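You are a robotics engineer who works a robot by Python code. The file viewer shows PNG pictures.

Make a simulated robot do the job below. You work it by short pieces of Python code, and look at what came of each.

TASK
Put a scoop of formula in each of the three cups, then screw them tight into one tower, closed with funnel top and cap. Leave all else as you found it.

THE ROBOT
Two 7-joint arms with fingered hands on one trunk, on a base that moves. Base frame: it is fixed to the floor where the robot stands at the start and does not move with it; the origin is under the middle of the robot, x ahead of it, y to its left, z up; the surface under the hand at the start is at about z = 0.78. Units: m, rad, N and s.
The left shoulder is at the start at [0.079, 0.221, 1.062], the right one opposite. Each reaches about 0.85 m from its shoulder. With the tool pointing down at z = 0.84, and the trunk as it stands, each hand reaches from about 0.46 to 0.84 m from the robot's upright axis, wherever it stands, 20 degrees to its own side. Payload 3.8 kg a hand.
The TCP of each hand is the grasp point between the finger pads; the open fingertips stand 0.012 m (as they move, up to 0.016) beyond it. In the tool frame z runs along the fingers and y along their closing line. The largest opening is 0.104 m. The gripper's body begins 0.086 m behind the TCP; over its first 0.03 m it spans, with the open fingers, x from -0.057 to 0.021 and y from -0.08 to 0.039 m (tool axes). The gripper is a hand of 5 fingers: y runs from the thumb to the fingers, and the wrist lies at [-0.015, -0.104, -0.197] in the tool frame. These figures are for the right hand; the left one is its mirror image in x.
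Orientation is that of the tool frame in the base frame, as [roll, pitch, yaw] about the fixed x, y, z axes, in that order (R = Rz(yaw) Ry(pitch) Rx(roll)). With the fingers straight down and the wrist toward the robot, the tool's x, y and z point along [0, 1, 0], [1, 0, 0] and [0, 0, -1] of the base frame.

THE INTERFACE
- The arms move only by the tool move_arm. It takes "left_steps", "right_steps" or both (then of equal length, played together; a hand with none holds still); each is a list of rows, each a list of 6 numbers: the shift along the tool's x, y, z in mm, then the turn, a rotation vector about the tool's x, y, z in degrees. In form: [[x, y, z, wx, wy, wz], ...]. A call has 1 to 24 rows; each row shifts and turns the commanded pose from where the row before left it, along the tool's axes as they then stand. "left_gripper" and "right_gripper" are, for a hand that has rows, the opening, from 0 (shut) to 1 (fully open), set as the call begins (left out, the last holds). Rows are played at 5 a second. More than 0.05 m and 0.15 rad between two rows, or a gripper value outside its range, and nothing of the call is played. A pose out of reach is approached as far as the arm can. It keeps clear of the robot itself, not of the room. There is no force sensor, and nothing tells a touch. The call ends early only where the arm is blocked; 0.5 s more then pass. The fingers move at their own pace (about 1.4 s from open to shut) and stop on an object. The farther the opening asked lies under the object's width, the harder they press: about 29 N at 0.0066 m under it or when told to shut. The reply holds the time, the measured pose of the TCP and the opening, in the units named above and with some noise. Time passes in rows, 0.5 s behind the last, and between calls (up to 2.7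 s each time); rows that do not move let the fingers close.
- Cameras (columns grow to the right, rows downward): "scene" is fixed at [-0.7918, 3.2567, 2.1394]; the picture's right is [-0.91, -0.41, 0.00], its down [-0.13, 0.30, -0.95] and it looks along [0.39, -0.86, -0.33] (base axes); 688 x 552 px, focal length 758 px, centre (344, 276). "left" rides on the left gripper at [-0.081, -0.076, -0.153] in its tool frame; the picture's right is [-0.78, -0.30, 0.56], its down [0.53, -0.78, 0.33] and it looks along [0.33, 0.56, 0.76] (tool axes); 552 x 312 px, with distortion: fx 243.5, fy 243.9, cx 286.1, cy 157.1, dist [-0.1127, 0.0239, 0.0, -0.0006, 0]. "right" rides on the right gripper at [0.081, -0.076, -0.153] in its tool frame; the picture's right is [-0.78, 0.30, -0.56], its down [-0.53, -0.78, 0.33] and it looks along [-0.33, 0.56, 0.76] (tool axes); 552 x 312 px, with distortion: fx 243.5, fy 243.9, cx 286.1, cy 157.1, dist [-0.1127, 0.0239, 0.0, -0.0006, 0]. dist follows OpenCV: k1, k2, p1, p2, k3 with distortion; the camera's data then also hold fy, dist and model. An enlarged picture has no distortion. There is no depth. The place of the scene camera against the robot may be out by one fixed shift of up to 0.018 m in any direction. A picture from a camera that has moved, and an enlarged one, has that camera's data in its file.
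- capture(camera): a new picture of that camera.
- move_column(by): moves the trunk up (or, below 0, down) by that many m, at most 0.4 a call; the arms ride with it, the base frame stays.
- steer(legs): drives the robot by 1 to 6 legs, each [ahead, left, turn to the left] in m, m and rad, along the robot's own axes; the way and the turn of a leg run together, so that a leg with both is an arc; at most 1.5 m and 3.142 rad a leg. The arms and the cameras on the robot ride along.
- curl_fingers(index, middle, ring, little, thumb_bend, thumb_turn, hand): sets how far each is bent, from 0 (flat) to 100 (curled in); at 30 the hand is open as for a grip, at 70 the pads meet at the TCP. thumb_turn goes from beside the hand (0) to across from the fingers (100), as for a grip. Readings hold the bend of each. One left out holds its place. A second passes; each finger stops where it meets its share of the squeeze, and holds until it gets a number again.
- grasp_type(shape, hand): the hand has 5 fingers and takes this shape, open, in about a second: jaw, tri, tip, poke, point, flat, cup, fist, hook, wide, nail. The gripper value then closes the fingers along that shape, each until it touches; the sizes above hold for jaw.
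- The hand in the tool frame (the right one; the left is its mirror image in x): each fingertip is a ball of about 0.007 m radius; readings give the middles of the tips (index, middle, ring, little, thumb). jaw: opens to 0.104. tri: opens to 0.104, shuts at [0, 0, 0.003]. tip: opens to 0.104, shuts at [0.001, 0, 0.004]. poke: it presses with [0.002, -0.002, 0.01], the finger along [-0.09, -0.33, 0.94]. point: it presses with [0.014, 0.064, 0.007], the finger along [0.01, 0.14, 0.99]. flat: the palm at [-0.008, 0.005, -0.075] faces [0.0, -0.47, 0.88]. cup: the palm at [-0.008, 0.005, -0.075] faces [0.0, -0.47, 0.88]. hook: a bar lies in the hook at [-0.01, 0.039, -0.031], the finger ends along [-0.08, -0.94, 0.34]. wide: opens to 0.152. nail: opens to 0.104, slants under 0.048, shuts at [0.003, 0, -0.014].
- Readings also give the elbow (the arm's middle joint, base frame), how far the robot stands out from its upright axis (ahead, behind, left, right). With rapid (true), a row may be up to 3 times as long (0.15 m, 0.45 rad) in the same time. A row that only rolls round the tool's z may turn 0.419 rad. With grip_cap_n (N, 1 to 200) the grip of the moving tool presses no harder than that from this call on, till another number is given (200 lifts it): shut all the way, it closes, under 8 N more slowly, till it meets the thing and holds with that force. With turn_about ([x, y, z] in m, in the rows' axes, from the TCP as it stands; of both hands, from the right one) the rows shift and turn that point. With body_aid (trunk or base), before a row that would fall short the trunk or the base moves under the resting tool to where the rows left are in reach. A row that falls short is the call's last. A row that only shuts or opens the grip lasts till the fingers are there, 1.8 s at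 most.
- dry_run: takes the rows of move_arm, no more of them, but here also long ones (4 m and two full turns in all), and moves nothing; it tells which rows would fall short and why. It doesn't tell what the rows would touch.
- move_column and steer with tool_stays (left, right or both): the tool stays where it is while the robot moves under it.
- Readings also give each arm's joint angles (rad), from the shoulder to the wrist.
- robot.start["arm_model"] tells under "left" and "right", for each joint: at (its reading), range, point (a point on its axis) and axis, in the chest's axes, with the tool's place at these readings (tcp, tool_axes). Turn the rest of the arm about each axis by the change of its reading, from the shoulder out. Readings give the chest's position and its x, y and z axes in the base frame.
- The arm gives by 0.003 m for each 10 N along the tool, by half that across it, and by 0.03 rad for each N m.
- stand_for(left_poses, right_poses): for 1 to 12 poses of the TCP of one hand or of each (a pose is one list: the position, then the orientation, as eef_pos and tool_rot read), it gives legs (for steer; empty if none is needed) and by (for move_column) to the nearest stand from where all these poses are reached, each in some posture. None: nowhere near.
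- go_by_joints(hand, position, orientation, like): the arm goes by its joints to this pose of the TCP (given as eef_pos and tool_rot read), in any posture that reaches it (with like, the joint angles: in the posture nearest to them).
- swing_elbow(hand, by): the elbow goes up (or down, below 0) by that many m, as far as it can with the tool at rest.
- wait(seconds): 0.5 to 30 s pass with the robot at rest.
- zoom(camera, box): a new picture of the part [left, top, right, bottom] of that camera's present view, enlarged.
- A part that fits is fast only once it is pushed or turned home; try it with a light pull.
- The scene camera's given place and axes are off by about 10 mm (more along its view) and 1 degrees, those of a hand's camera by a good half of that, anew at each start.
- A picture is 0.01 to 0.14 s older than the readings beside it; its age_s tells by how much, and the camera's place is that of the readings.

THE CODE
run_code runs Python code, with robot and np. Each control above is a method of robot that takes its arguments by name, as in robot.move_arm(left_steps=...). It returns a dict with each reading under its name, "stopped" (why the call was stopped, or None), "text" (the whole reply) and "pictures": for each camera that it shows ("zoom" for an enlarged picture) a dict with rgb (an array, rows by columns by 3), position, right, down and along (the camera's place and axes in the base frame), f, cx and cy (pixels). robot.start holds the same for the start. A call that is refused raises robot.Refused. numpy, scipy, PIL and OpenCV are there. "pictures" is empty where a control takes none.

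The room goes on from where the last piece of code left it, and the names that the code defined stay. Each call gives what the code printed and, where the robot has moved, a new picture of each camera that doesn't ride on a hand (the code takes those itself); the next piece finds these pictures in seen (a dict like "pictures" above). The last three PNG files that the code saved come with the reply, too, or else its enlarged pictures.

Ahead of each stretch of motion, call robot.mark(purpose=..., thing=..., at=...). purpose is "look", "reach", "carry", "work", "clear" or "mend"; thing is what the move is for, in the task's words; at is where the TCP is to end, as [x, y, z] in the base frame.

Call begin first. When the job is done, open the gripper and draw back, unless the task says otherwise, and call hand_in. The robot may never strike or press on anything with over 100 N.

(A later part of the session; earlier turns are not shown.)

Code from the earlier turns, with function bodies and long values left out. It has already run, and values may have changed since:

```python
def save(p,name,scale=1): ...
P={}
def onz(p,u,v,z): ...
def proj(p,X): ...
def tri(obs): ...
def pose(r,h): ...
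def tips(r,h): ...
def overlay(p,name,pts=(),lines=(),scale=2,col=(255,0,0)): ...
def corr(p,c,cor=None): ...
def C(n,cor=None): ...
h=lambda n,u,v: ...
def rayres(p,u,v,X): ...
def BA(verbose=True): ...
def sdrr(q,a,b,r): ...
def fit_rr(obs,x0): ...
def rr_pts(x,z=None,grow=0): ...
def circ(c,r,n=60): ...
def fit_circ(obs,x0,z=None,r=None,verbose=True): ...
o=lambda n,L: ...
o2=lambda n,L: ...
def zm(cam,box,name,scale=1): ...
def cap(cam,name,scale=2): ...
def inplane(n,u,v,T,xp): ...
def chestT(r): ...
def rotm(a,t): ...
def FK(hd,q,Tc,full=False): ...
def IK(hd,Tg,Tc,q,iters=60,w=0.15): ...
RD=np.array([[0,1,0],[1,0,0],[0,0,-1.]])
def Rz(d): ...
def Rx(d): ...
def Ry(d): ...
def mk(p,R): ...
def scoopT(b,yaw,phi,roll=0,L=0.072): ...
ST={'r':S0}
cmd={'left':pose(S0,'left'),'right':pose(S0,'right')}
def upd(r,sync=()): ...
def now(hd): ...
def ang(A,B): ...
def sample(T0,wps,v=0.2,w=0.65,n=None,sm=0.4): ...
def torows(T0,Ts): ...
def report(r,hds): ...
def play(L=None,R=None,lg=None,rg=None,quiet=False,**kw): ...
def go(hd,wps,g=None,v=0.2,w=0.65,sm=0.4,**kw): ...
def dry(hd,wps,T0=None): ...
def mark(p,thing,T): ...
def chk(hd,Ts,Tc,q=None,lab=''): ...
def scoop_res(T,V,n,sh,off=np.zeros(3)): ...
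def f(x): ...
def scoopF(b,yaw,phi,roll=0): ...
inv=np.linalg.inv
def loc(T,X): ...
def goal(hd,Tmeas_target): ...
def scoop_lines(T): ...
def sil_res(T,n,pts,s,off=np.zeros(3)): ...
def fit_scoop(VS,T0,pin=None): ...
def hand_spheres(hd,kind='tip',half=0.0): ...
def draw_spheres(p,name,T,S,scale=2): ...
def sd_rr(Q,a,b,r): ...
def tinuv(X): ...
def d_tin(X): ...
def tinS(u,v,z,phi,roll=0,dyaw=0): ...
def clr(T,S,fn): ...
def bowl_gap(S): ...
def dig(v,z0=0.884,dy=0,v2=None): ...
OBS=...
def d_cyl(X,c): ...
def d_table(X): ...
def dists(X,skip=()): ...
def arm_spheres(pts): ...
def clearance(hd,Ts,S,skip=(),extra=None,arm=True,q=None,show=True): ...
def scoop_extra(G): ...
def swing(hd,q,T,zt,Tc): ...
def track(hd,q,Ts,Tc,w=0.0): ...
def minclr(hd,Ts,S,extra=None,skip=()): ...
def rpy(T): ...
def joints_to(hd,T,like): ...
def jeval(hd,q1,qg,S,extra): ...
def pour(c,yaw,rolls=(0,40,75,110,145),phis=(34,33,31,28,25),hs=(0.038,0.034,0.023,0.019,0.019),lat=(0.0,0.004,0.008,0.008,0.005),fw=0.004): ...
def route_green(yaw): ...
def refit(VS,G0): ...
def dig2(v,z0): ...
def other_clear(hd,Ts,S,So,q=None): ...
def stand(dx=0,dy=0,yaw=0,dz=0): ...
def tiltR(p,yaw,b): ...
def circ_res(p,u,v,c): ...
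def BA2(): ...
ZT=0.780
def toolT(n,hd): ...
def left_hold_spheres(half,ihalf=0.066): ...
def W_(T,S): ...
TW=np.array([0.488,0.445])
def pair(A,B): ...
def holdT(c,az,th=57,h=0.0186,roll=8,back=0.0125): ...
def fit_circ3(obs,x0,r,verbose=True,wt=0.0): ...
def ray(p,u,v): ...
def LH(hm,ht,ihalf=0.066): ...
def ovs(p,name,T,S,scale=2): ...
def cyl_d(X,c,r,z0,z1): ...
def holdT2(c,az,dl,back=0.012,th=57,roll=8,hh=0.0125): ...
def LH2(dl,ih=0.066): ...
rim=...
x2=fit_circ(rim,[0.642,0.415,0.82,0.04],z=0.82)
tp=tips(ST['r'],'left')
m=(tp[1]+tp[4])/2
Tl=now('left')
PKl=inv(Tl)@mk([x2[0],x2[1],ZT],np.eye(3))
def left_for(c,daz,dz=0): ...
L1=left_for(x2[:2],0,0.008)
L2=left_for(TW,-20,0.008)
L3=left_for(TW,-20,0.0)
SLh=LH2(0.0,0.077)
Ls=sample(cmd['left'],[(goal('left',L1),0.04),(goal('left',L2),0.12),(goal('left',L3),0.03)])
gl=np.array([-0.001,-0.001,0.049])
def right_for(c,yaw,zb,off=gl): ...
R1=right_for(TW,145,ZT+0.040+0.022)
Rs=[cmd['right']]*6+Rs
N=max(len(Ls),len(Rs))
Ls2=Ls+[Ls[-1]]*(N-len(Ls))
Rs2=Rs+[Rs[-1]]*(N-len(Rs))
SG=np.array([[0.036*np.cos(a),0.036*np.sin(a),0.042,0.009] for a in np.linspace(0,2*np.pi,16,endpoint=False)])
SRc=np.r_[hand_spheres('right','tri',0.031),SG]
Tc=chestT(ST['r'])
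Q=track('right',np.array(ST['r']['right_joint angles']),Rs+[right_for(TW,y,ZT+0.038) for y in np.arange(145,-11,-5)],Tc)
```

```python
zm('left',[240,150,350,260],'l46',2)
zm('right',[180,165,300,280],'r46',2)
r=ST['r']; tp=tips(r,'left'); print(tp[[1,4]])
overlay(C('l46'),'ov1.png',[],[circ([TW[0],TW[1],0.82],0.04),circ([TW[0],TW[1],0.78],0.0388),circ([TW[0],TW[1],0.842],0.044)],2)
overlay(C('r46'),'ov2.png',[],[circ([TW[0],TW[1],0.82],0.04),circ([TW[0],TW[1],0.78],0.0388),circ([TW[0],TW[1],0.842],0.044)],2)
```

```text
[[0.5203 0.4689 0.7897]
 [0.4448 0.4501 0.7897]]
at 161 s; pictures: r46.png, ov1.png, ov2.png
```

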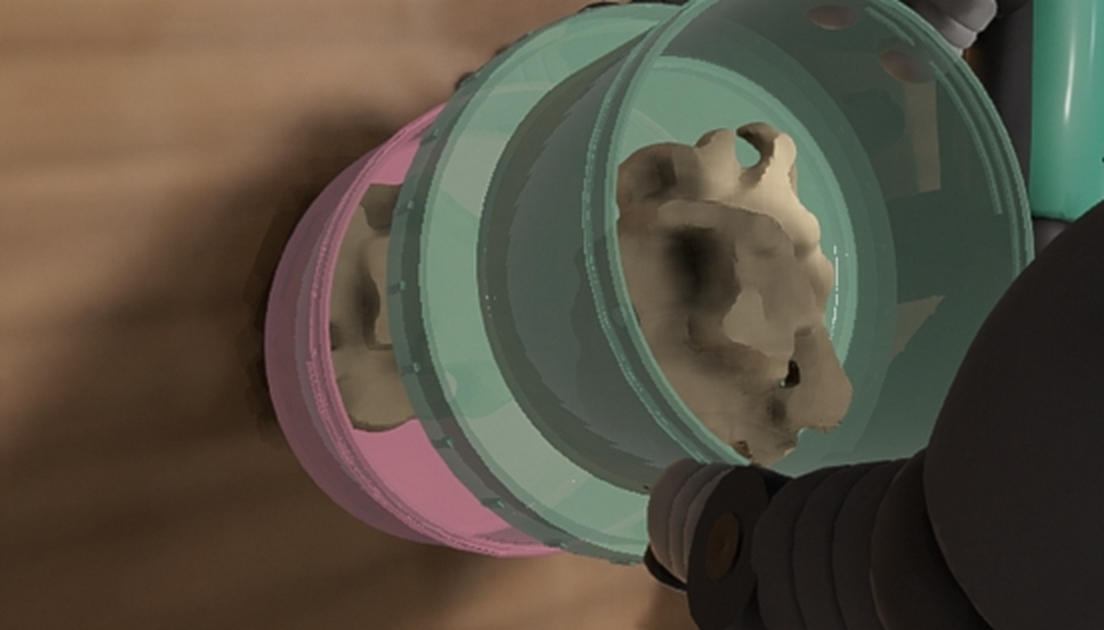

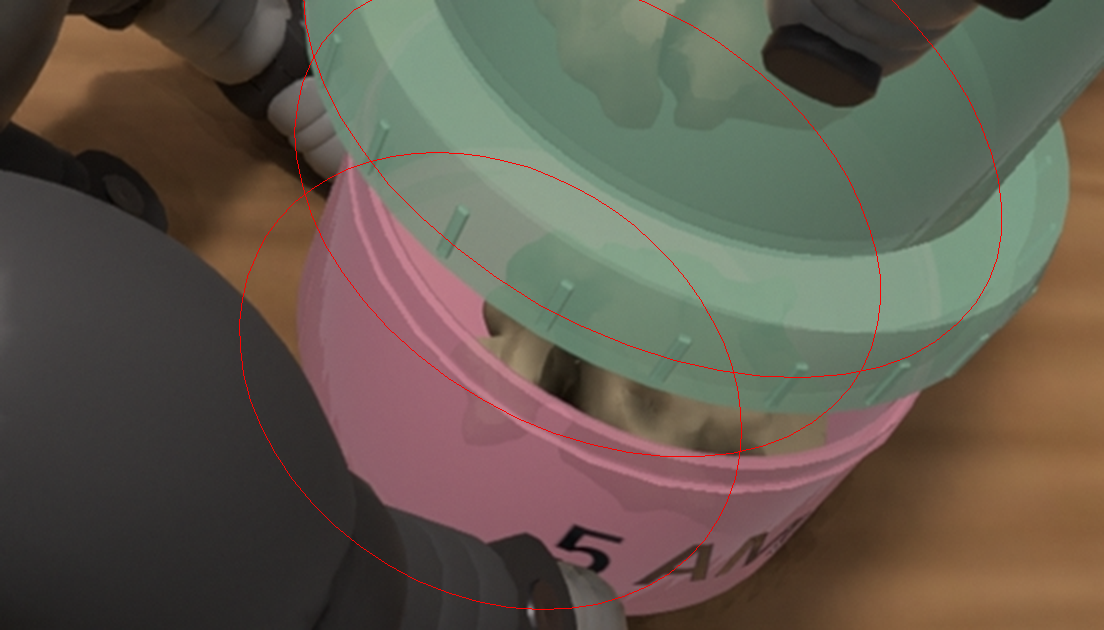

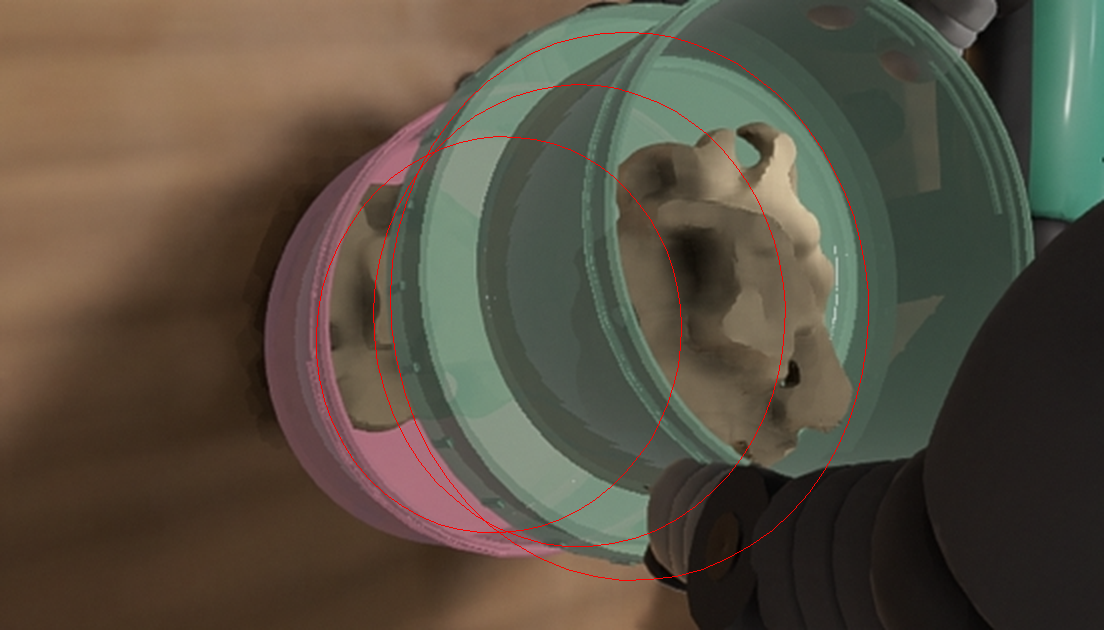

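```python
pk_l=o2('l46',[(362,185),(400,255),(460,328),(540,393),(620,434),(700,459),(780,464),(850,449),(900,415)])
pk_r=o2('r46',[(440,108),(390,146),(345,210),(321,290),(322,360),(345,440),(395,505),(460,541),(520,550)])
pkb_l=[h('l46',u,v)+(-0.040,0.0388) for u,v in [(298,310),(306,370),(650,614),(700,603)]]
pkb_r=[h('r46',u,v)+(-0.040,0.0388) for u,v in [(280,265),(265,340),(275,410),(310,475),(360,520)]]
for ob in (pk_l,pk_r): fit_circ(ob,[0.49,0.435,0.82,0.04],z=0.82,r=0.04)
xp=fit_circ3(pk_l+pk_r+pkb_l+pkb_r,[0.49,0.435,0.82,0,0],0.040)
gs_l=o2('l46',[(320,100),(355,165),(420,243),(500,310),(600,367),(700,401),(800,414),(900,400),(980,355)])
gs_r=o2('r46',[(410,170),(391,240),(389,310),(405,385),(445,460),(505,522),(570,553)])
xg=fit_circ3(gs_l+gs_r,[0.488,0.445,0.842,0,0],0.044)
gr_r=o2('r45',[(700,37),(640,52),(585,100),(550,175),(541,250),(560,320),(600,380),(770,52),(830,105),(868,180),(879,240)])
gr_l=o2('l45',[(980,180),(970,205),(930,217),(560,15)])
xr=fit_circ3(gr_r+gr_l,[0.488,0.445,0.897,0,0],0.035)
print(loc(now('right'),xg[:3]),loc(now('right'),xr[:3]))
```

```text
[0.4872 0.4362 0.82   0.04  ] [ 1.3  0.1 -0.3 -0.4 -0.4 -0.   0.1  0.4  0.3]
[0.487  0.4365 0.82   0.04  ] [-0.1 -0.1 -0.1 -0.1 -0.1  0.3  0.4 -0.1 -0.7]
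[0.487  0.4363 0.82  ] tilt deg [-0.4  0.8] [ 1.  -0.1 -0.5 -0.3 -0.3  0.1  0.2  0.4  0.3 -0.1 -0.1 -0.2 -0.1 -0.2  0.2  0.2 -0.2 -0.7  0.9 -0.1 -0.   0.4  0.   0.1  0.1  0.2  0.7 -0.   0. ]
[0.4848 0.4444 0.8418] tilt deg [-1.7 -0.6] [ 0.3 -0.1 -0.3 -0.2  0.   0.1  0.3  0.4  0.7 -0.7 -0.4 -0.2  0.   0.1  0.4  0.4 -0.  -0. ]
[0.4852 0.4441 0.8954] tilt deg [1.9 2.8] [-0.5 -0.7 -0.6 -0.1  1.   0.9  0.5  0.3  0.3  0.5  0.7  2.   0.6  1.   2.5  0.   0. ]
[ 0.0026 -0.0011  0.0497] [ 0.0023 -0.0017 -0.0039]
at 161 s; pictures: none, as the robot has not moved
```

```python
mark('mend','pink cup',now('left'))
r=upd(robot.curl_fingers(middle=36,thumb_bend=37,hand='left'))
print(r['left_bend'],np.round(r['left_fingertips'],4)[[1,4]],np.round(tips(r,'left'),4)[[1,4]],now('left')[:3,3],now('right')[:3,3])
zm('left',[240,150,350,260],'l47',2)
zm('right',[180,165,300,280],'r47',2)
for n in ('l47','r47'): overlay(C(n),n+'.png',[],[circ([0.4871,0.4363,0.82],0.04),circ([0.4871,0.4363,0.78],0.0388),circ([0.4848,0.4444,0.8418],0.044)],2)
```

```text
[9.0, 36.0, 100.0, 100.0, 38.0, 97.0] [[ 0.0108  0.0514  0.0043]
 [ 0.0003 -0.0509  0.0032]] [[0.5338 0.4708 0.7943]
 [0.4338 0.4472 0.7919]] [0.4828 0.4589 0.7997] [0.4851 0.446  0.89  ]
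at 162 s; pictures: scene, l47.png, r47.png
```

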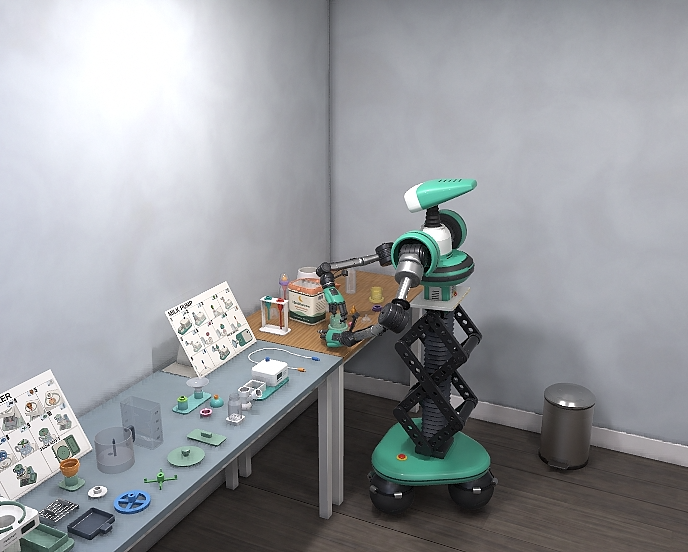

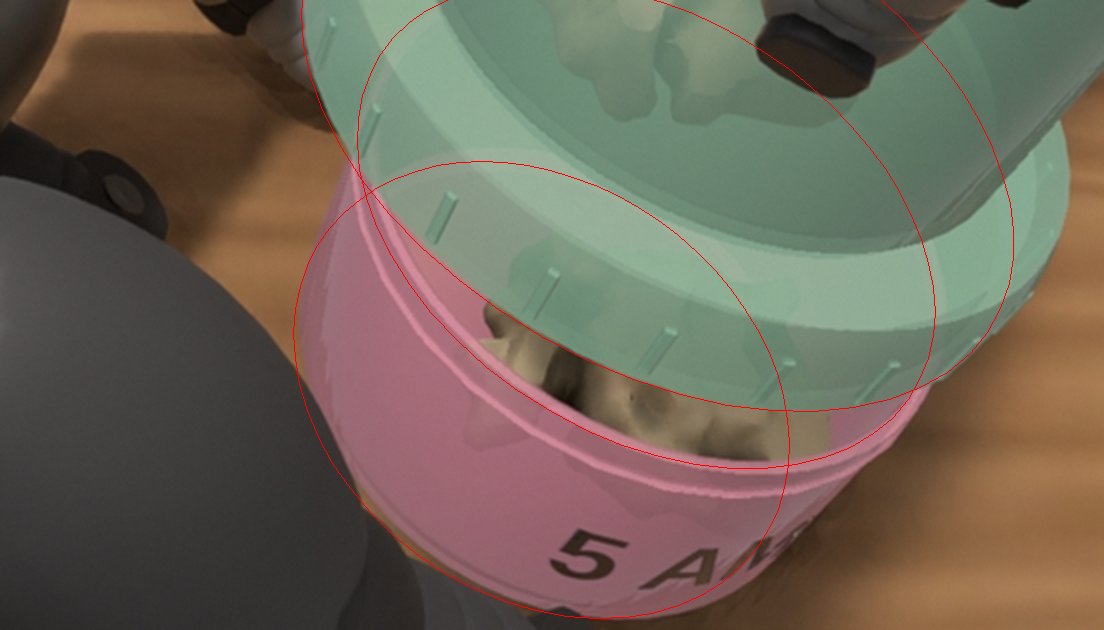

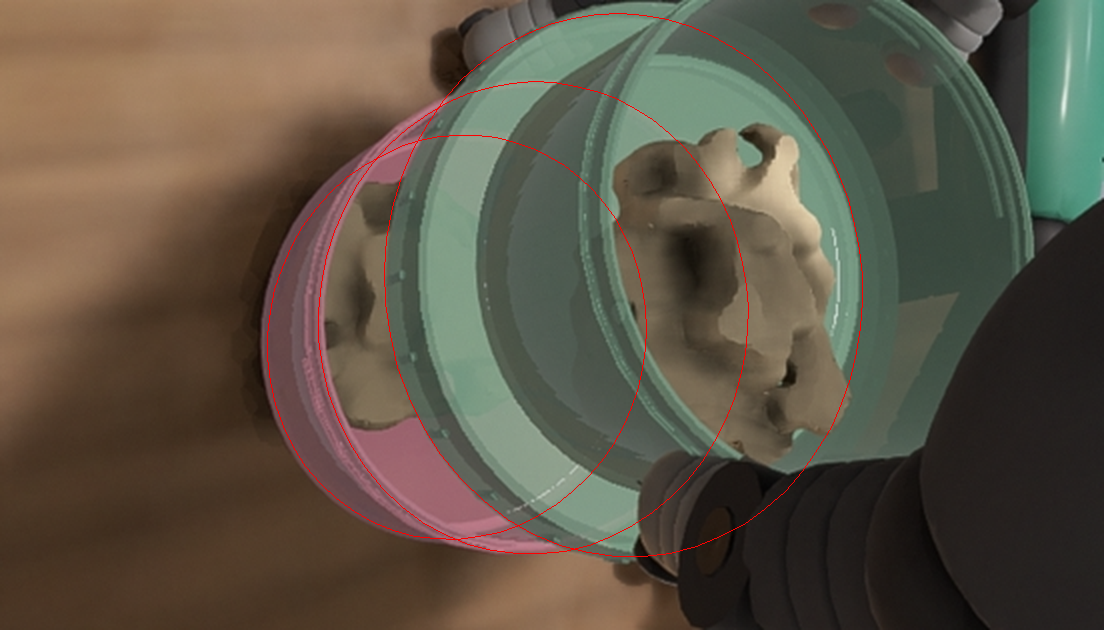

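```python
pk_l=o2('l47',[(368,195),(406,261),(466,333),(546,396),(625,436),(705,460),(785,465),(855,450),(905,415)])
pk_r=o2('r47',[(438,103),(386,143),(341,208),(317,290),(318,360),(341,440),(391,503),(456,538),(520,548)])
xp=fit_circ(pk_l+pk_r,[0.49,0.435,0.82,0.04],z=0.82,r=0.04)
gs_l=o2('l47',[(318,98),(353,162),(420,240),(500,307),(600,364),(700,399),(800,412),(900,398),(980,352)])
gs_r=o2('r47',[(408,165),(389,236),(387,305),(402,380),(442,455),(502,517),(568,549)])
xg=fit_circ(gs_l+gs_r,[0.488,0.445,0.842,0.044],r=0.044)
print(np.round(ST['r']['right_fingertips'],4),ST['r']['right_width'])
TW=xp[:2].copy()
gl=loc(now('right'),xg[:3]); print(gl)
d=np.r_[TW,0.8225]-xg[:3]; print(d)
R1=cmd['right'].copy(); R1[:3,3]+=d
Rm=R1.copy(); Rm[2,3]+=0.008
L1=holdT2(TW,-75,0.0,0.011); L1[2,3]=0.7997
print(L1[:3,3]-now('left')[:3,3])
mark('carry','green cup',R1)
play(L=sample(cmd['left'],[goal('left',L1)],v=0.02),R=sample(cmd['right'],[(Rm,0.04),(R1,0.025)]))
zm('left',[240,150,350,260],'l48',2)
zm('right',[180,165,300,280],'r48',2)
```

```text
[0.4872 0.4354 0.82   0.04  ] [ 0.6 -0.5 -0.8 -0.9 -0.8 -0.5 -0.2  0.2  0.3  0.5  0.1 -0.2 -0.4 -0.4 -0.  -0.2 -0.8 -1.2]
[0.4847 0.4443 0.8422 0.044 ] [ 0.2  0.  -0.2 -0.1  0.   0.1  0.1  0.2  0.4 -0.3 -0.2 -0.1  0.1 -0.   0.3  0.2]
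[[ 0.0078  0.0381  0.0032]
 [-0.0091  0.0371  0.004 ]
 [-0.0248 -0.0056 -0.0646]
 [-0.0367 -0.0063 -0.0712]
 [ 0.0019 -0.0398  0.0026]] 0.0599
[ 0.0018 -0.0006  0.0478]
[ 0.0025 -0.0089 -0.0197]
[ 0.0003 -0.0136  0.    ]
left t 163.8 pos [0.4837 0.446  0.799 ] err mm [0.1 1.7 0.4] rot err [ 0.   0.3 -0. ] w 0.1219 q [-0.14  0.94 -0.62  1.82  0.94  0.1   0.81] elb [0.1  0.75 1.06]
right t 163.8 pos [0.4865 0.4367 0.8705] err mm [-1.1  0.  -0.8] rot err [ 0.1  0.  -0. ] w 0.0608 q [ 1.18 -0.07 -1.42  0.92  1.76 -1.44 -1.62] elb [0.38 0.13 1.12]
at 164 s; pictures: scene, l48.png, r48.png
```

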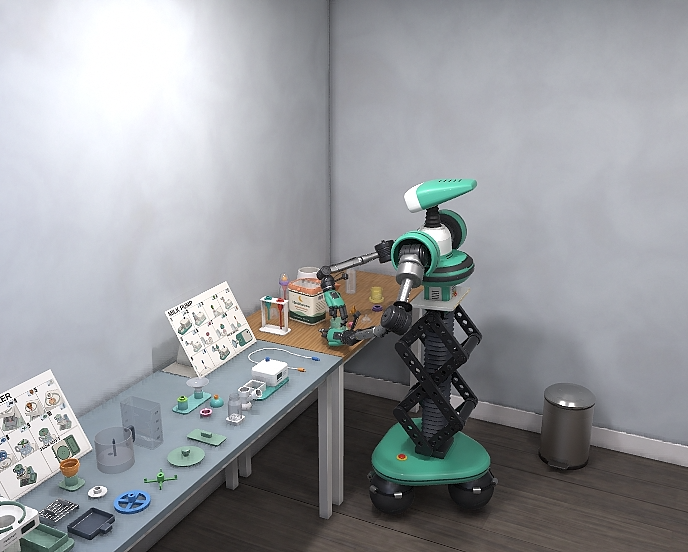

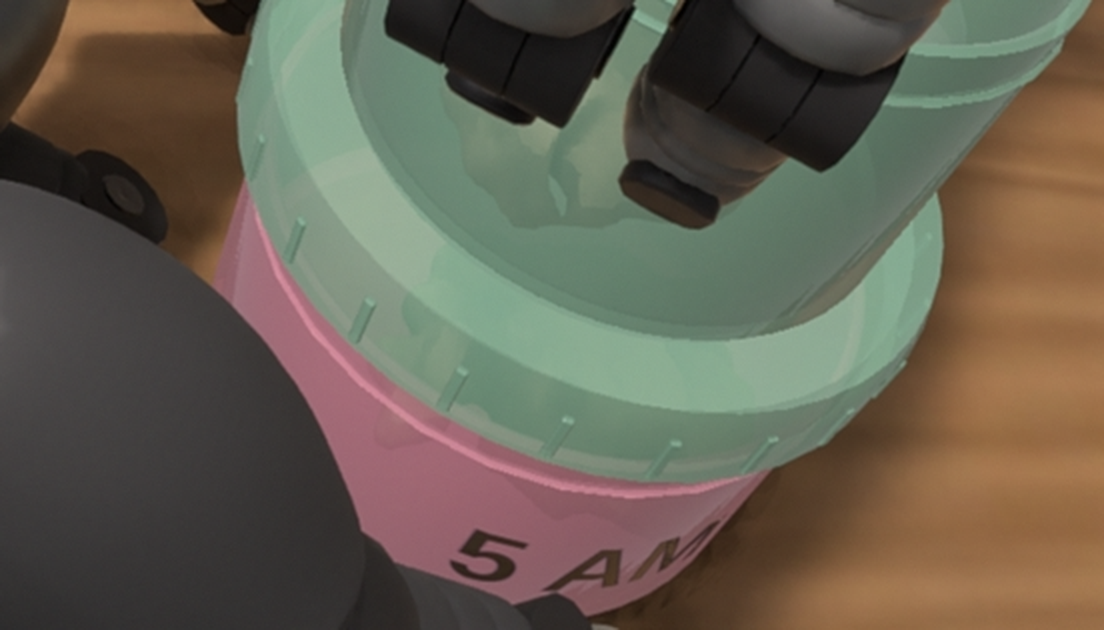

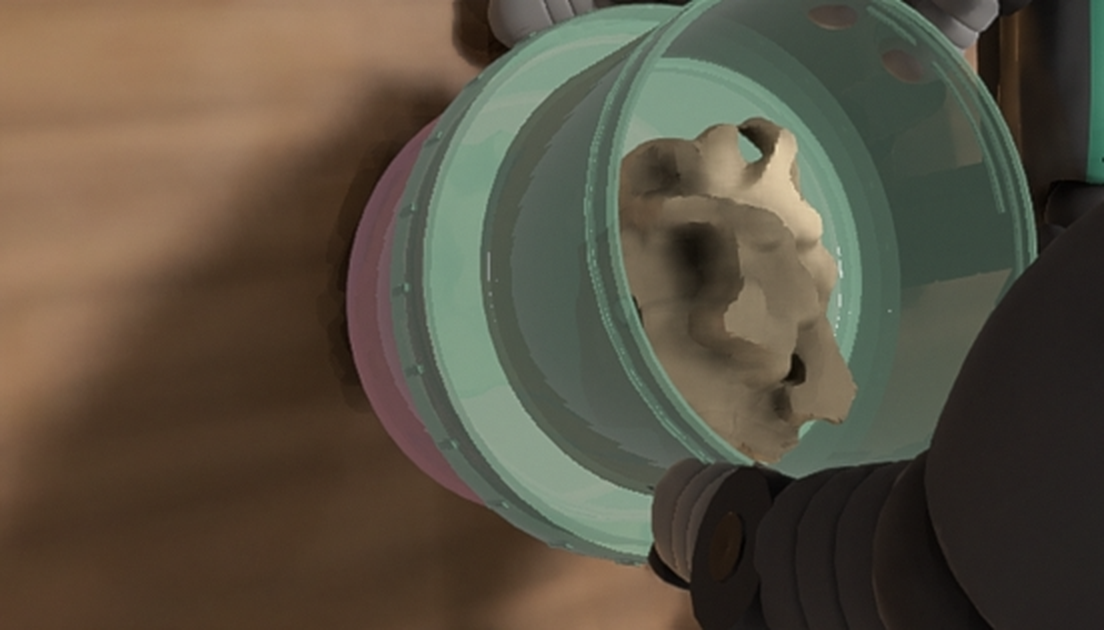

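```python
gs_l=o2('l48',[(246,185),(280,255),(345,340),(430,410),(520,453),(610,476),(700,482),(770,469),(840,432)])
gs_r=o2('r48',[(412,175),(394,240),(391,310),(407,385),(447,460),(507,522),(572,554)])
xg=fit_circ3(gs_l+gs_r,[0.488,0.435,0.822,0,0],0.044,wt=100)
pt=[h('l48',u,v)+(-0.004,0.0405) for u,v in [(258,240),(310,322),(390,406),(480,463),(570,489),(660,496),(720,490)]]
pb=[h('r48',u,v)+(-0.040,0.0388) for u,v in [(400,160),(362,220),(347,295),(358,375),(395,440),(450,488)]]
xp=fit_circ3(pt+pb,[0.487,0.435,0.82,0,0],0.04,wt=100)
for n in ('l48','r48'): overlay(C(n),n+'.png',[],[circ([TW[0],TW[1],0.82],0.04),circ([TW[0],TW[1],0.78],0.0388),circ([TW[0],TW[1],xg[2]],0.044)],2)
```

```text
[0.4874 0.4363 0.8234] tilt deg [0. 0.] [ 0.2 -0.1  0.   0.3  0.  -0.3 -0.3 -0.3 -0.4  0.3  0.4  0.4  0.2 -0.2 -0.3 -0.5  0.   0. ]
[0.4855 0.4367 0.8211] tilt deg [-0.2  0.2] [ 1.  -0.1 -0.   0.2 -0.3 -0.5 -0.2  0.3  0.5  0.3  0.2 -0.2 -0.2 -0.3  0.4]
at 164 s; pictures: l48.png, r48.png
```

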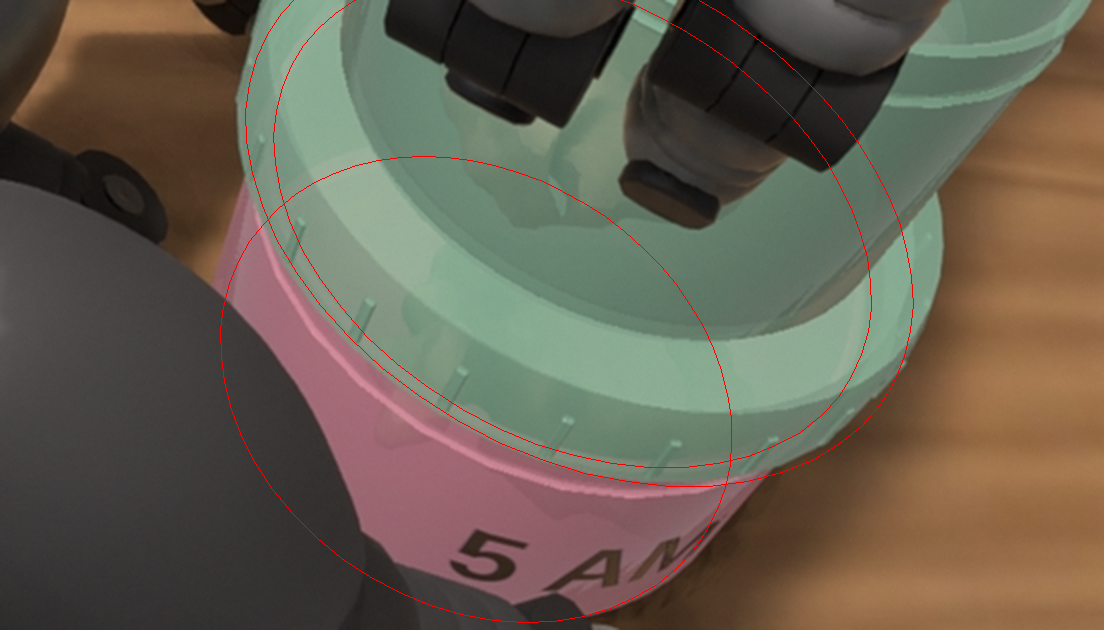

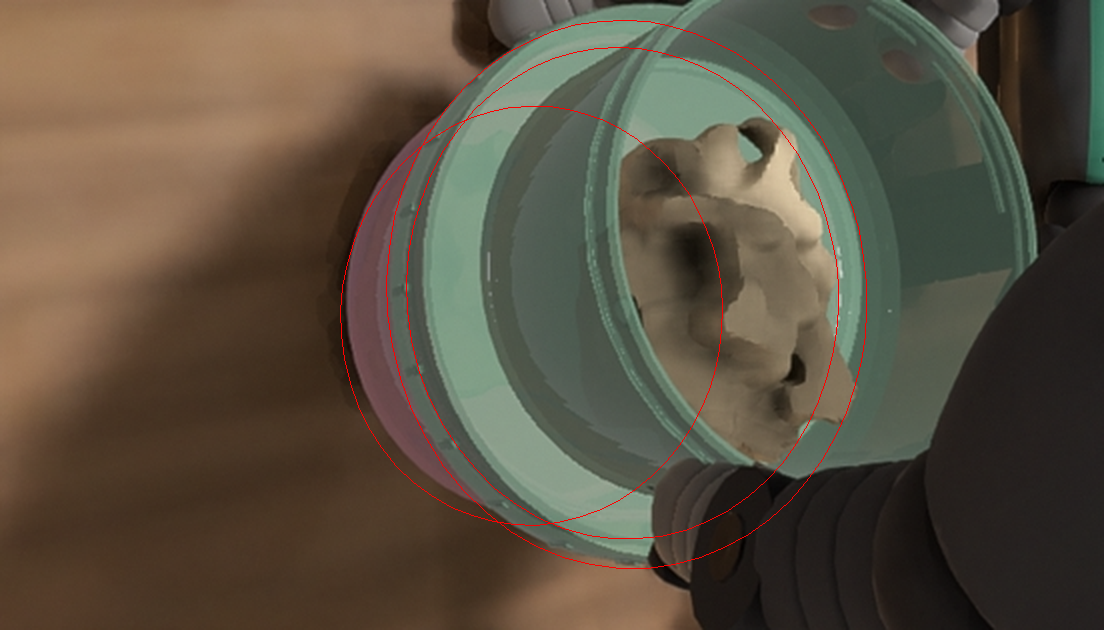

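```python
R2=cmd['right'].copy(); R2[:3,3]+=[-0.0007,0,-0.0115]
Rm=cmd['right'].copy(); Rm[:3,3]+=[-0.0007,0,-0.002]
mark('carry','green cup',R2)
go('right',[(Rm,0.01),(R2,0.015)])
print(np.round(ST['r']['right_fingertips'],4)[[0,1,4]])
zm('left',[240,150,350,260],'l49',2)
zm('right',[180,165,300,280],'r49',2)
for n in ('l49','r49'): overlay(C(n),n+'.png',[],[circ([0.4867,0.4363,0.78],0.0388),circ([0.4867,0.4363,0.8119],0.044)],2)
```

```text
right t 165.5 pos [0.4879 0.4375 0.8637] err mm [1.  0.8 3.9] rot err [ 0.2 -0.2 -0.1] w 0.0607 q [ 1.19 -0.08 -1.45  0.9   1.79 -1.43 -1.65] elb [0.38 0.14 1.12]
[[ 0.0088  0.0366  0.0044]
 [-0.0074  0.0376  0.0047]
 [ 0.0003 -0.0406  0.0037]]
at 165 s; pictures: scene, l49.png, r49.png
```

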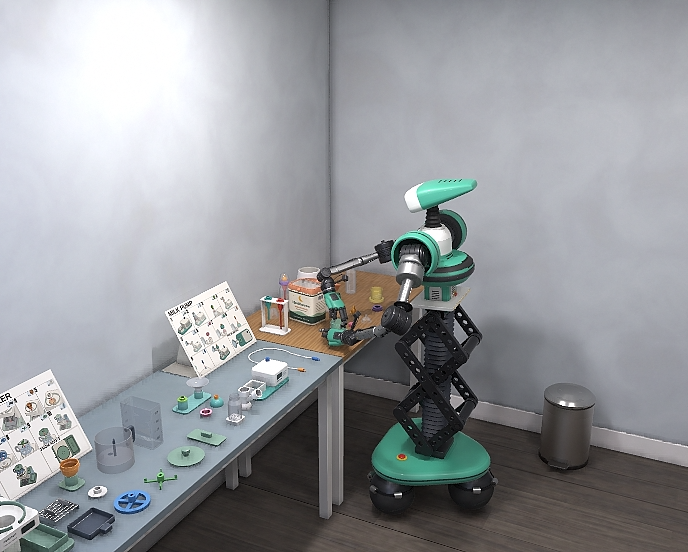

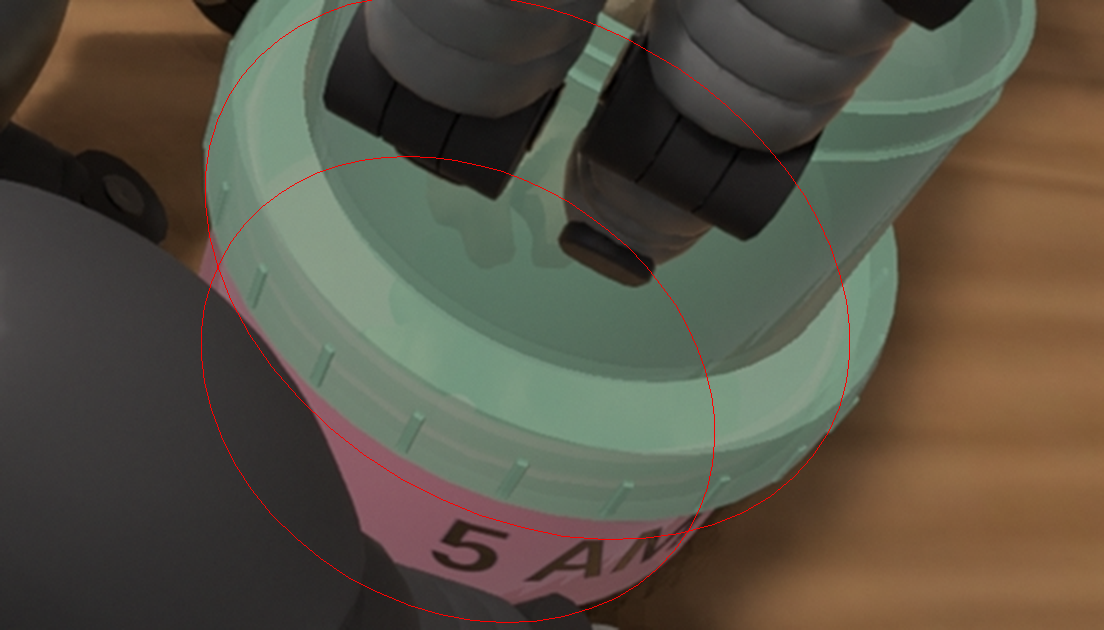

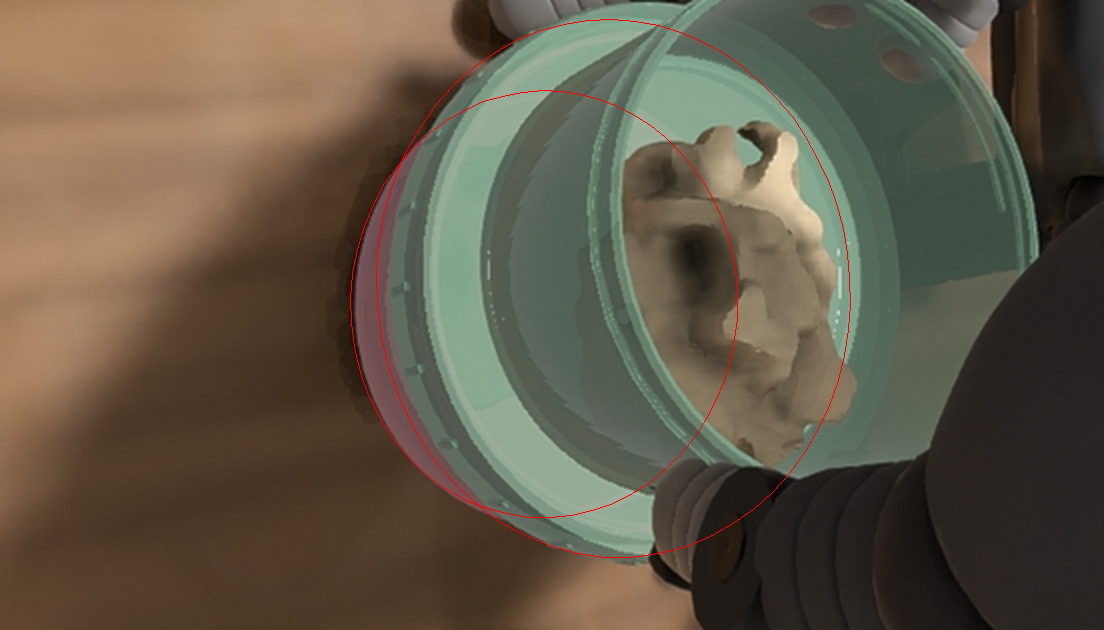

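```python
gs_l=o2('l49',[(210,235),(245,305),(305,385),(390,453),(480,496),(570,517),(660,520),(730,505),(800,467)])
gs_r=o2('r49',[(412,175),(394,240),(391,310),(407,385),(447,460),(507,522),(572,554)])
xg=fit_circ3(gs_l+gs_r,[0.488,0.435,0.822,0,0],0.044)
gt_l=o2('l49',[(222,130),(240,215),(290,293),(370,367),(470,421),(570,448),(680,455),(780,432),(860,372),(895,290)])
gt_r=o2('r49',[(520,48),(460,115),(430,195),(424,280),(440,370),(485,450),(555,513),(630,540)])
xt=fit_circ3(gt_l+gt_r,[0.488,0.435,0.826,0,0],0.044)
zm('right',[200,120,300,200],'r49b',2)
zm('scene',[315,310,360,350],'s49',2)
cap('left','l49b')
X=W_(now('left'),LH(0.045,0.045,0.077)); d=cyl_d(X,xg,0.044,xg[2],xg[2]+0.012); print(d[:15].min(),d[56:71].min())
```

```text
[0.4872 0.4367 0.8154] tilt deg [-1.7 -0.1] [ 0.3 -0.3 -0.1  0.   0.1 -0.   0.2  0.3  0.5 -0.6 -0.3 -0.   0.1  0.   0.3  0.3 -0.  -0. ]
[0.4867 0.4386 0.8271] tilt deg [-0.   1.5] [-1.3 -0.1  0.4  0.6  0.3 -0.4 -0.7 -0.9 -0.7  0.  -0.4  0.4  0.5  0.3  0.4 -0.1 -0.7 -1.5 -0.   0. ]
0.006704118404260143 0.006452000551041823
at 165 s; pictures: r49b.png, s49.png, l49b.png
```

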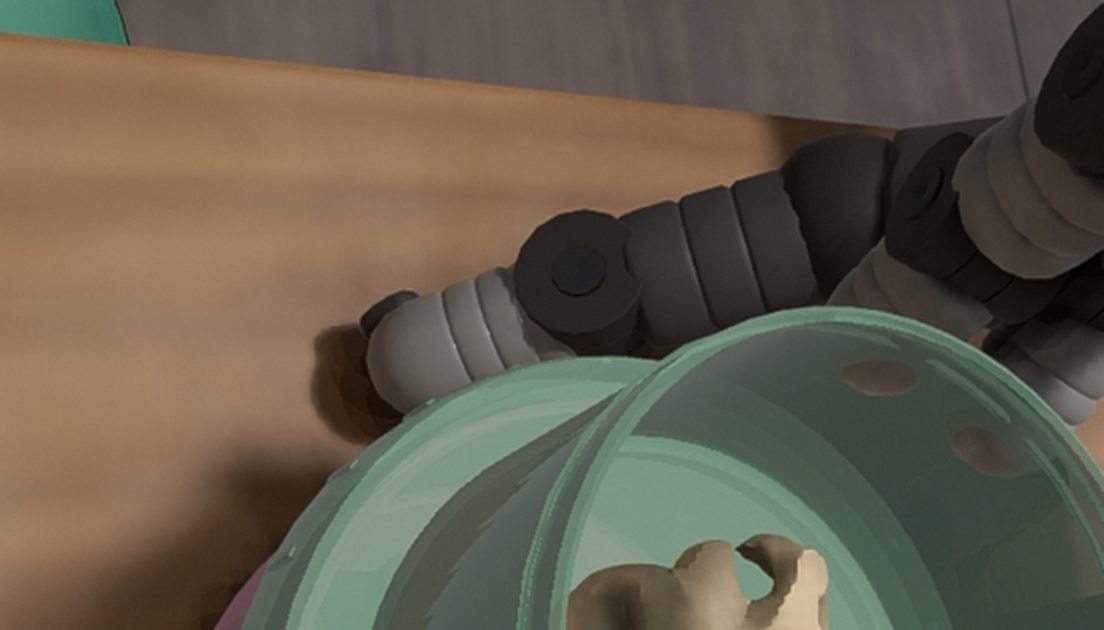

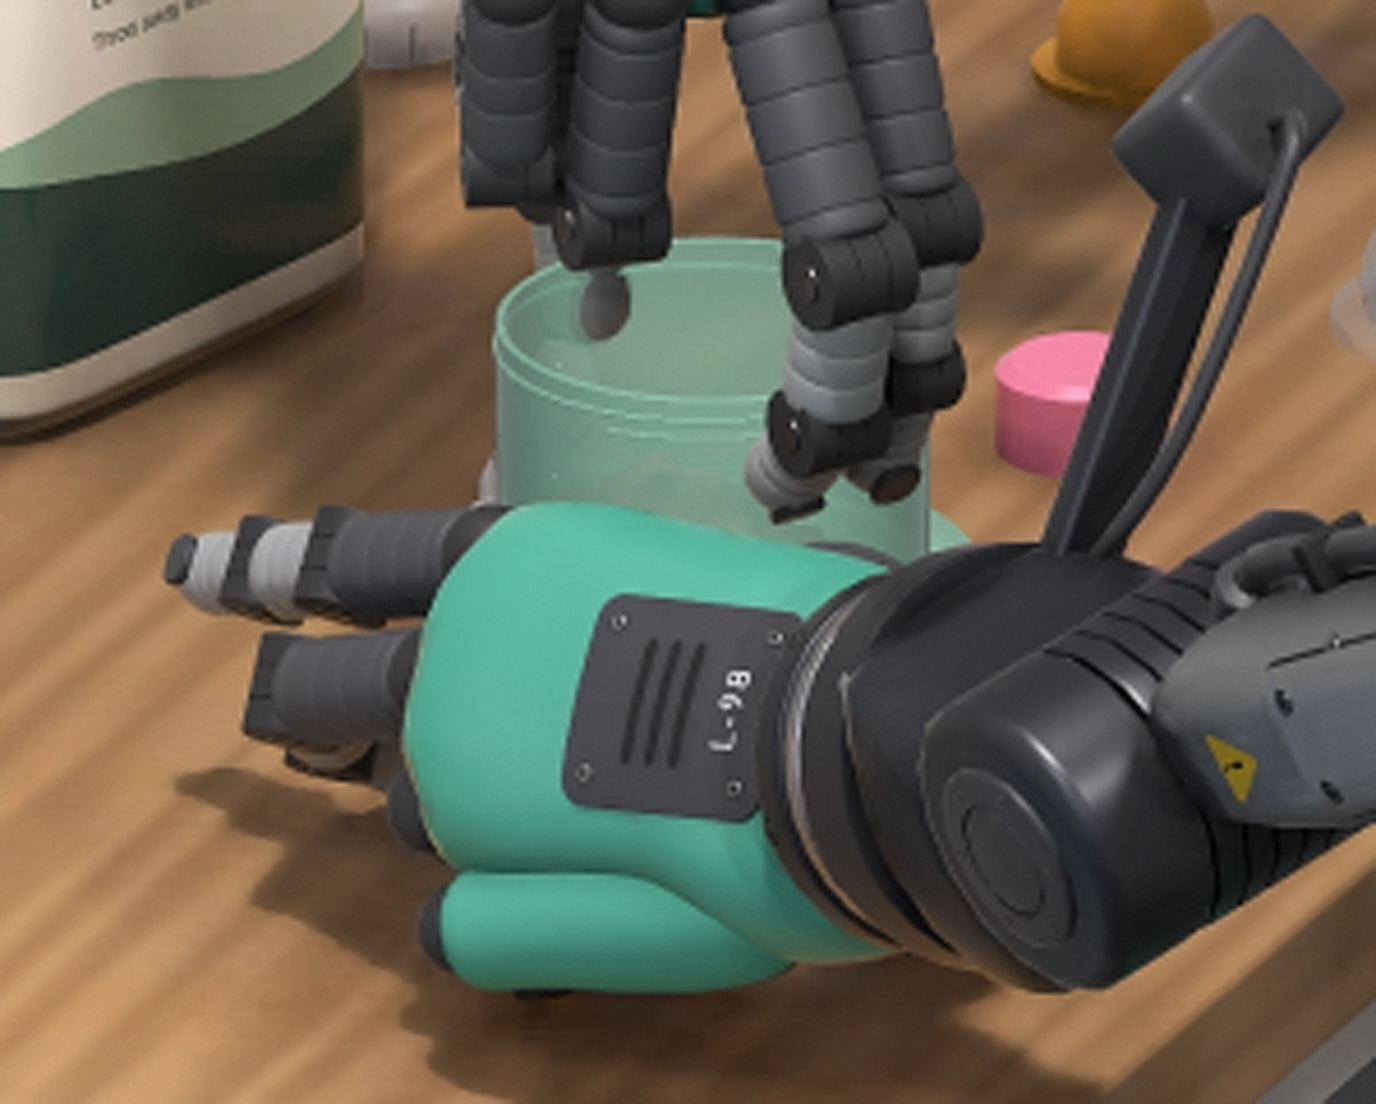

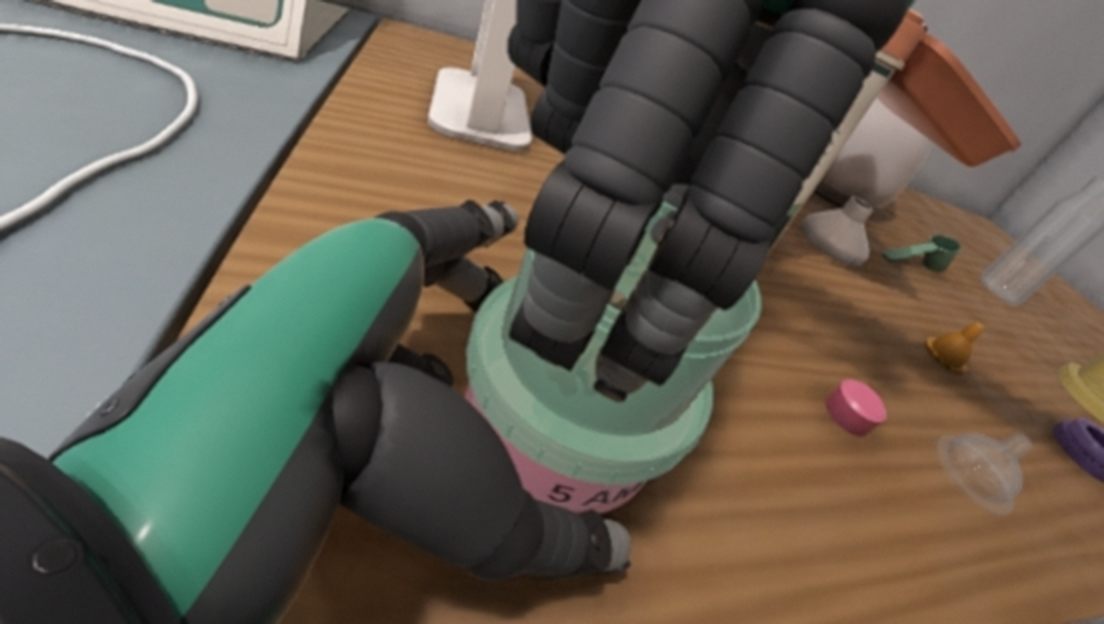

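```python
TW=np.array([0.4868,0.4366])
Tl=now('left'); tp=tips(ST['r'],'left'); print(tp[[1,4]],((TW-(tp[1,:2]+tp[4,:2])/2)@np.array([0.259,-0.966])), (TW-(tp[1,:2]+tp[4,:2])/2)@np.array([0.966,0.259]))
for adv in (0,0.003):
    T=Tl.copy(); T[:2,3]+=adv*np.array([0.259,-0.966]); X=W_(T,LH2(0.0,0.077))
    d=cyl_d(X,TW,0.044,0.811,0.825); print('skirt',d[:15].min(),d[56:71].min(),d[30:56].min(),cyl_d(X,TW,0.04,0.78,0.82)[30:56].min())
    for half in (0.032,0.041):
        print(half,[pair(W_(mk([TW[0],TW[1],0.860],Rz(y)@RD),hand_spheres('right','tri',half)),X) for y in (145,125,105,85,65,45,25,5,-10)])
    for dz in (0.01,0.018): print('open up',dz,[pair(W_(mk([TW[0],TW[1],0.860+dz],Rz(y)@RD),hand_spheres('right','tri',0.041)),X) for y in (145,125,105,85,65,45,25,5,-10)])
Q=track('right',np.array(ST['r']['right_joint angles']),[mk([TW[0],TW[1],0.861],Rz(y)@RD) for y in np.arange(145,-21,-5)],Tc); print(Q[::3].round(2))
am=robot.start['arm_model']['right']; print([j['range'] for j in am['joints']] if 'joints' in am else am.keys())
```

```text
[[0.5338 0.4567 0.7944]
 [0.4338 0.4331 0.792 ]] 0.008802678943659584 0.000733118809662071
skirt 0.0027292971372306594 0.002106418393720569 0.006846176110104681 0.005676968685604094
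0.032 ['19(12,68)', '18(12,71)', '13(12,71)', '11(12,27)', '11(0,28)', '12(0,27)', '18(0,24)', '26(0,23)', '28(46,66)']
0.041 ['11(12,68)', '11(0,68)', '4(12,71)', '3(12,28)', '3(0,28)', '7(0,26)', '14(0,24)', '24(0,22)', '25(46,66)']
open up 0.01 ['18(12,69)', '14(12,72)', '7(12,71)', '7(0,71)', '10(0,28)', '14(0,27)', '22(0,24)', '31(0,23)', '32(46,67)']
open up 0.018 ['23(12,69)', '17(12,72)', '11(12,71)', '11(0,71)', '14(0,71)', '21(0,27)', '28(0,26)', '37(0,23)', '38(46,67)']
skirt 0.0014045148583420632 0.0003431773105241256 0.00512211205873982 0.00286028643898527
0.032 ['17(12,68)', '16(12,71)', '10(12,71)', '9(12,28)', '9(0,28)', '10(0,27)', '16(0,26)', '24(0,23)', '26(46,66)']
0.041 ['9(12,68)', '9(12,72)', '2(12,71)', '1(12,28)', '1(0,28)', '5(0,27)', '12(0,24)', '22(0,22)', '23(46,66)']
open up 0.01 ['15(12,69)', '11(12,72)', '4(12,71)', '5(0,71)', '8(0,71)', '12(0,27)', '20(0,26)', '29(0,23)', '30(46,67)']
open up 0.018 ['21(12,70)', '15(12,72)', '9(12,71)', '9(0,71)', '12(0,71)', '19(0,27)', '27(0,26)', '36(0,23)', '36(46,68)']
[[ 1.19 -0.09 -1.46  0.88  1.79 -1.43 -1.65  1.12  0.  ]
 [ 1.16  0.03 -1.45  1.08  1.75 -1.26 -1.37  1.11  0.  ]
 [ 1.14  0.14 -1.47  1.26  1.67 -1.09 -1.06  1.11  0.  ]
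 [ 1.14  0.22 -1.5   1.41  1.52 -0.93 -0.71  1.11  0.  ]
 [ 1.15  0.28 -1.55  1.54  1.29 -0.82 -0.28  1.11  0.  ]
 [ 1.14  0.3  -1.57  1.64  0.98 -0.83  0.18  1.11  0.  ]
 [ 1.08  0.29 -1.54  1.7   0.7  -0.94  0.57  1.09  0.  ]
 [ 1.02  0.26 -1.52  1.73  0.5  -1.11  0.88  1.08  0.  ]
 [ 0.97  0.19 -1.5   1.72  0.35 -1.3   1.13  1.07  0.  ]
 [ 0.93  0.11 -1.48  1.68  0.25 -1.48  1.34  1.06  0.  ]
 [ 0.89  0.02 -1.46  1.6   0.19 -1.65  1.53  1.05  0.  ]
 [ 0.85 -0.08 -1.42  1.49  0.14 -1.8   1.7   1.04  0.  ]]
dict_keys(['at', 'range', 'point', 'axis', 'slides', 'tcp', 'tool_axes'])
at 165 s; pictures: none, as the robot has not moved
```

```python
print(np.round(am['range'],2).tolist())
def about(T,c,deg,dz=0):
    M=mk([c[0],c[1],dz],Rz(deg))@mk([-c[0],-c[1],0],np.eye(3)); return M@T
def turn_seq(T0,c,deg,dz=0,step=8.0):
    n=int(np.ceil(abs(deg)/step))+1; s=np.r_[0.5,np.ones(n-2),0.5]; s=np.cumsum(s)/s.sum()
    return [about(T0,c,deg*k,dz*k) for k in s]
mark('work','green cup on pink cup',cmd['right'])
r=upd(robot.curl_fingers(middle=70,thumb_bend=50,thumb_turn=100,hand='left'))
print(r['left_bend'],np.round(r['left_fingertips'],4)[[1,4]],np.round(tips(r,'left'),4)[[1,4]])
zm('left',[225,110,375,270],'l50',2)
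play(R=turn_seq(cmd['right'],TW,-150,0.0005))
r=ST['r']; print(r['left_bend'],np.round(r['left_fingertips'],4)[[1,4]],np.round(tips(r,'left'),4)[[1,4]]); print(np.round(r['right_fingertips'],4)[[0,1,4]])
zm('left',[225,110,375,270],'l51',2)
zm('right',[160,150,340,300],'r51',2)
```

```text
[[-1.15, 2.97], [-0.4, 2.57], [-2.57, 2.57], [0.03, 2.51], [-2.86, 2.86], [-2.01, 2.01], [-3.0, 3.0]]
[9.0, 38.0, 100.0, 100.0, 32.0, 99.0] [[ 0.0165  0.0455  0.0088]
 [ 0.0013 -0.0403  0.0056]] [[0.5274 0.457  0.7875]
 [0.443  0.4356 0.7915]]
right t 170.9 pos [0.4875 0.4361 0.862 ] err mm [ 0.8 -0.4  1.7] rot err [ 0.1 -0.6  0.1] w 0.06 q [ 0.87  0.02 -1.44  1.6   0.16 -1.65  1.51] elb [0.33 0.1  1.04]
[9.0, 38.0, 100.0, 100.0, 33.0, 99.0] [[ 0.0165  0.0455  0.0088]
 [ 0.0011 -0.0396  0.0051]] [[0.5288 0.455  0.7888]
 [0.4449 0.4341 0.7937]]
[[ 0.0074  0.0383  0.0044]
 [-0.0104  0.0377  0.0046]
 [ 0.0019 -0.0391  0.0027]]
at 171 s; pictures: scene, l50.png, l51.png, r51.png
```

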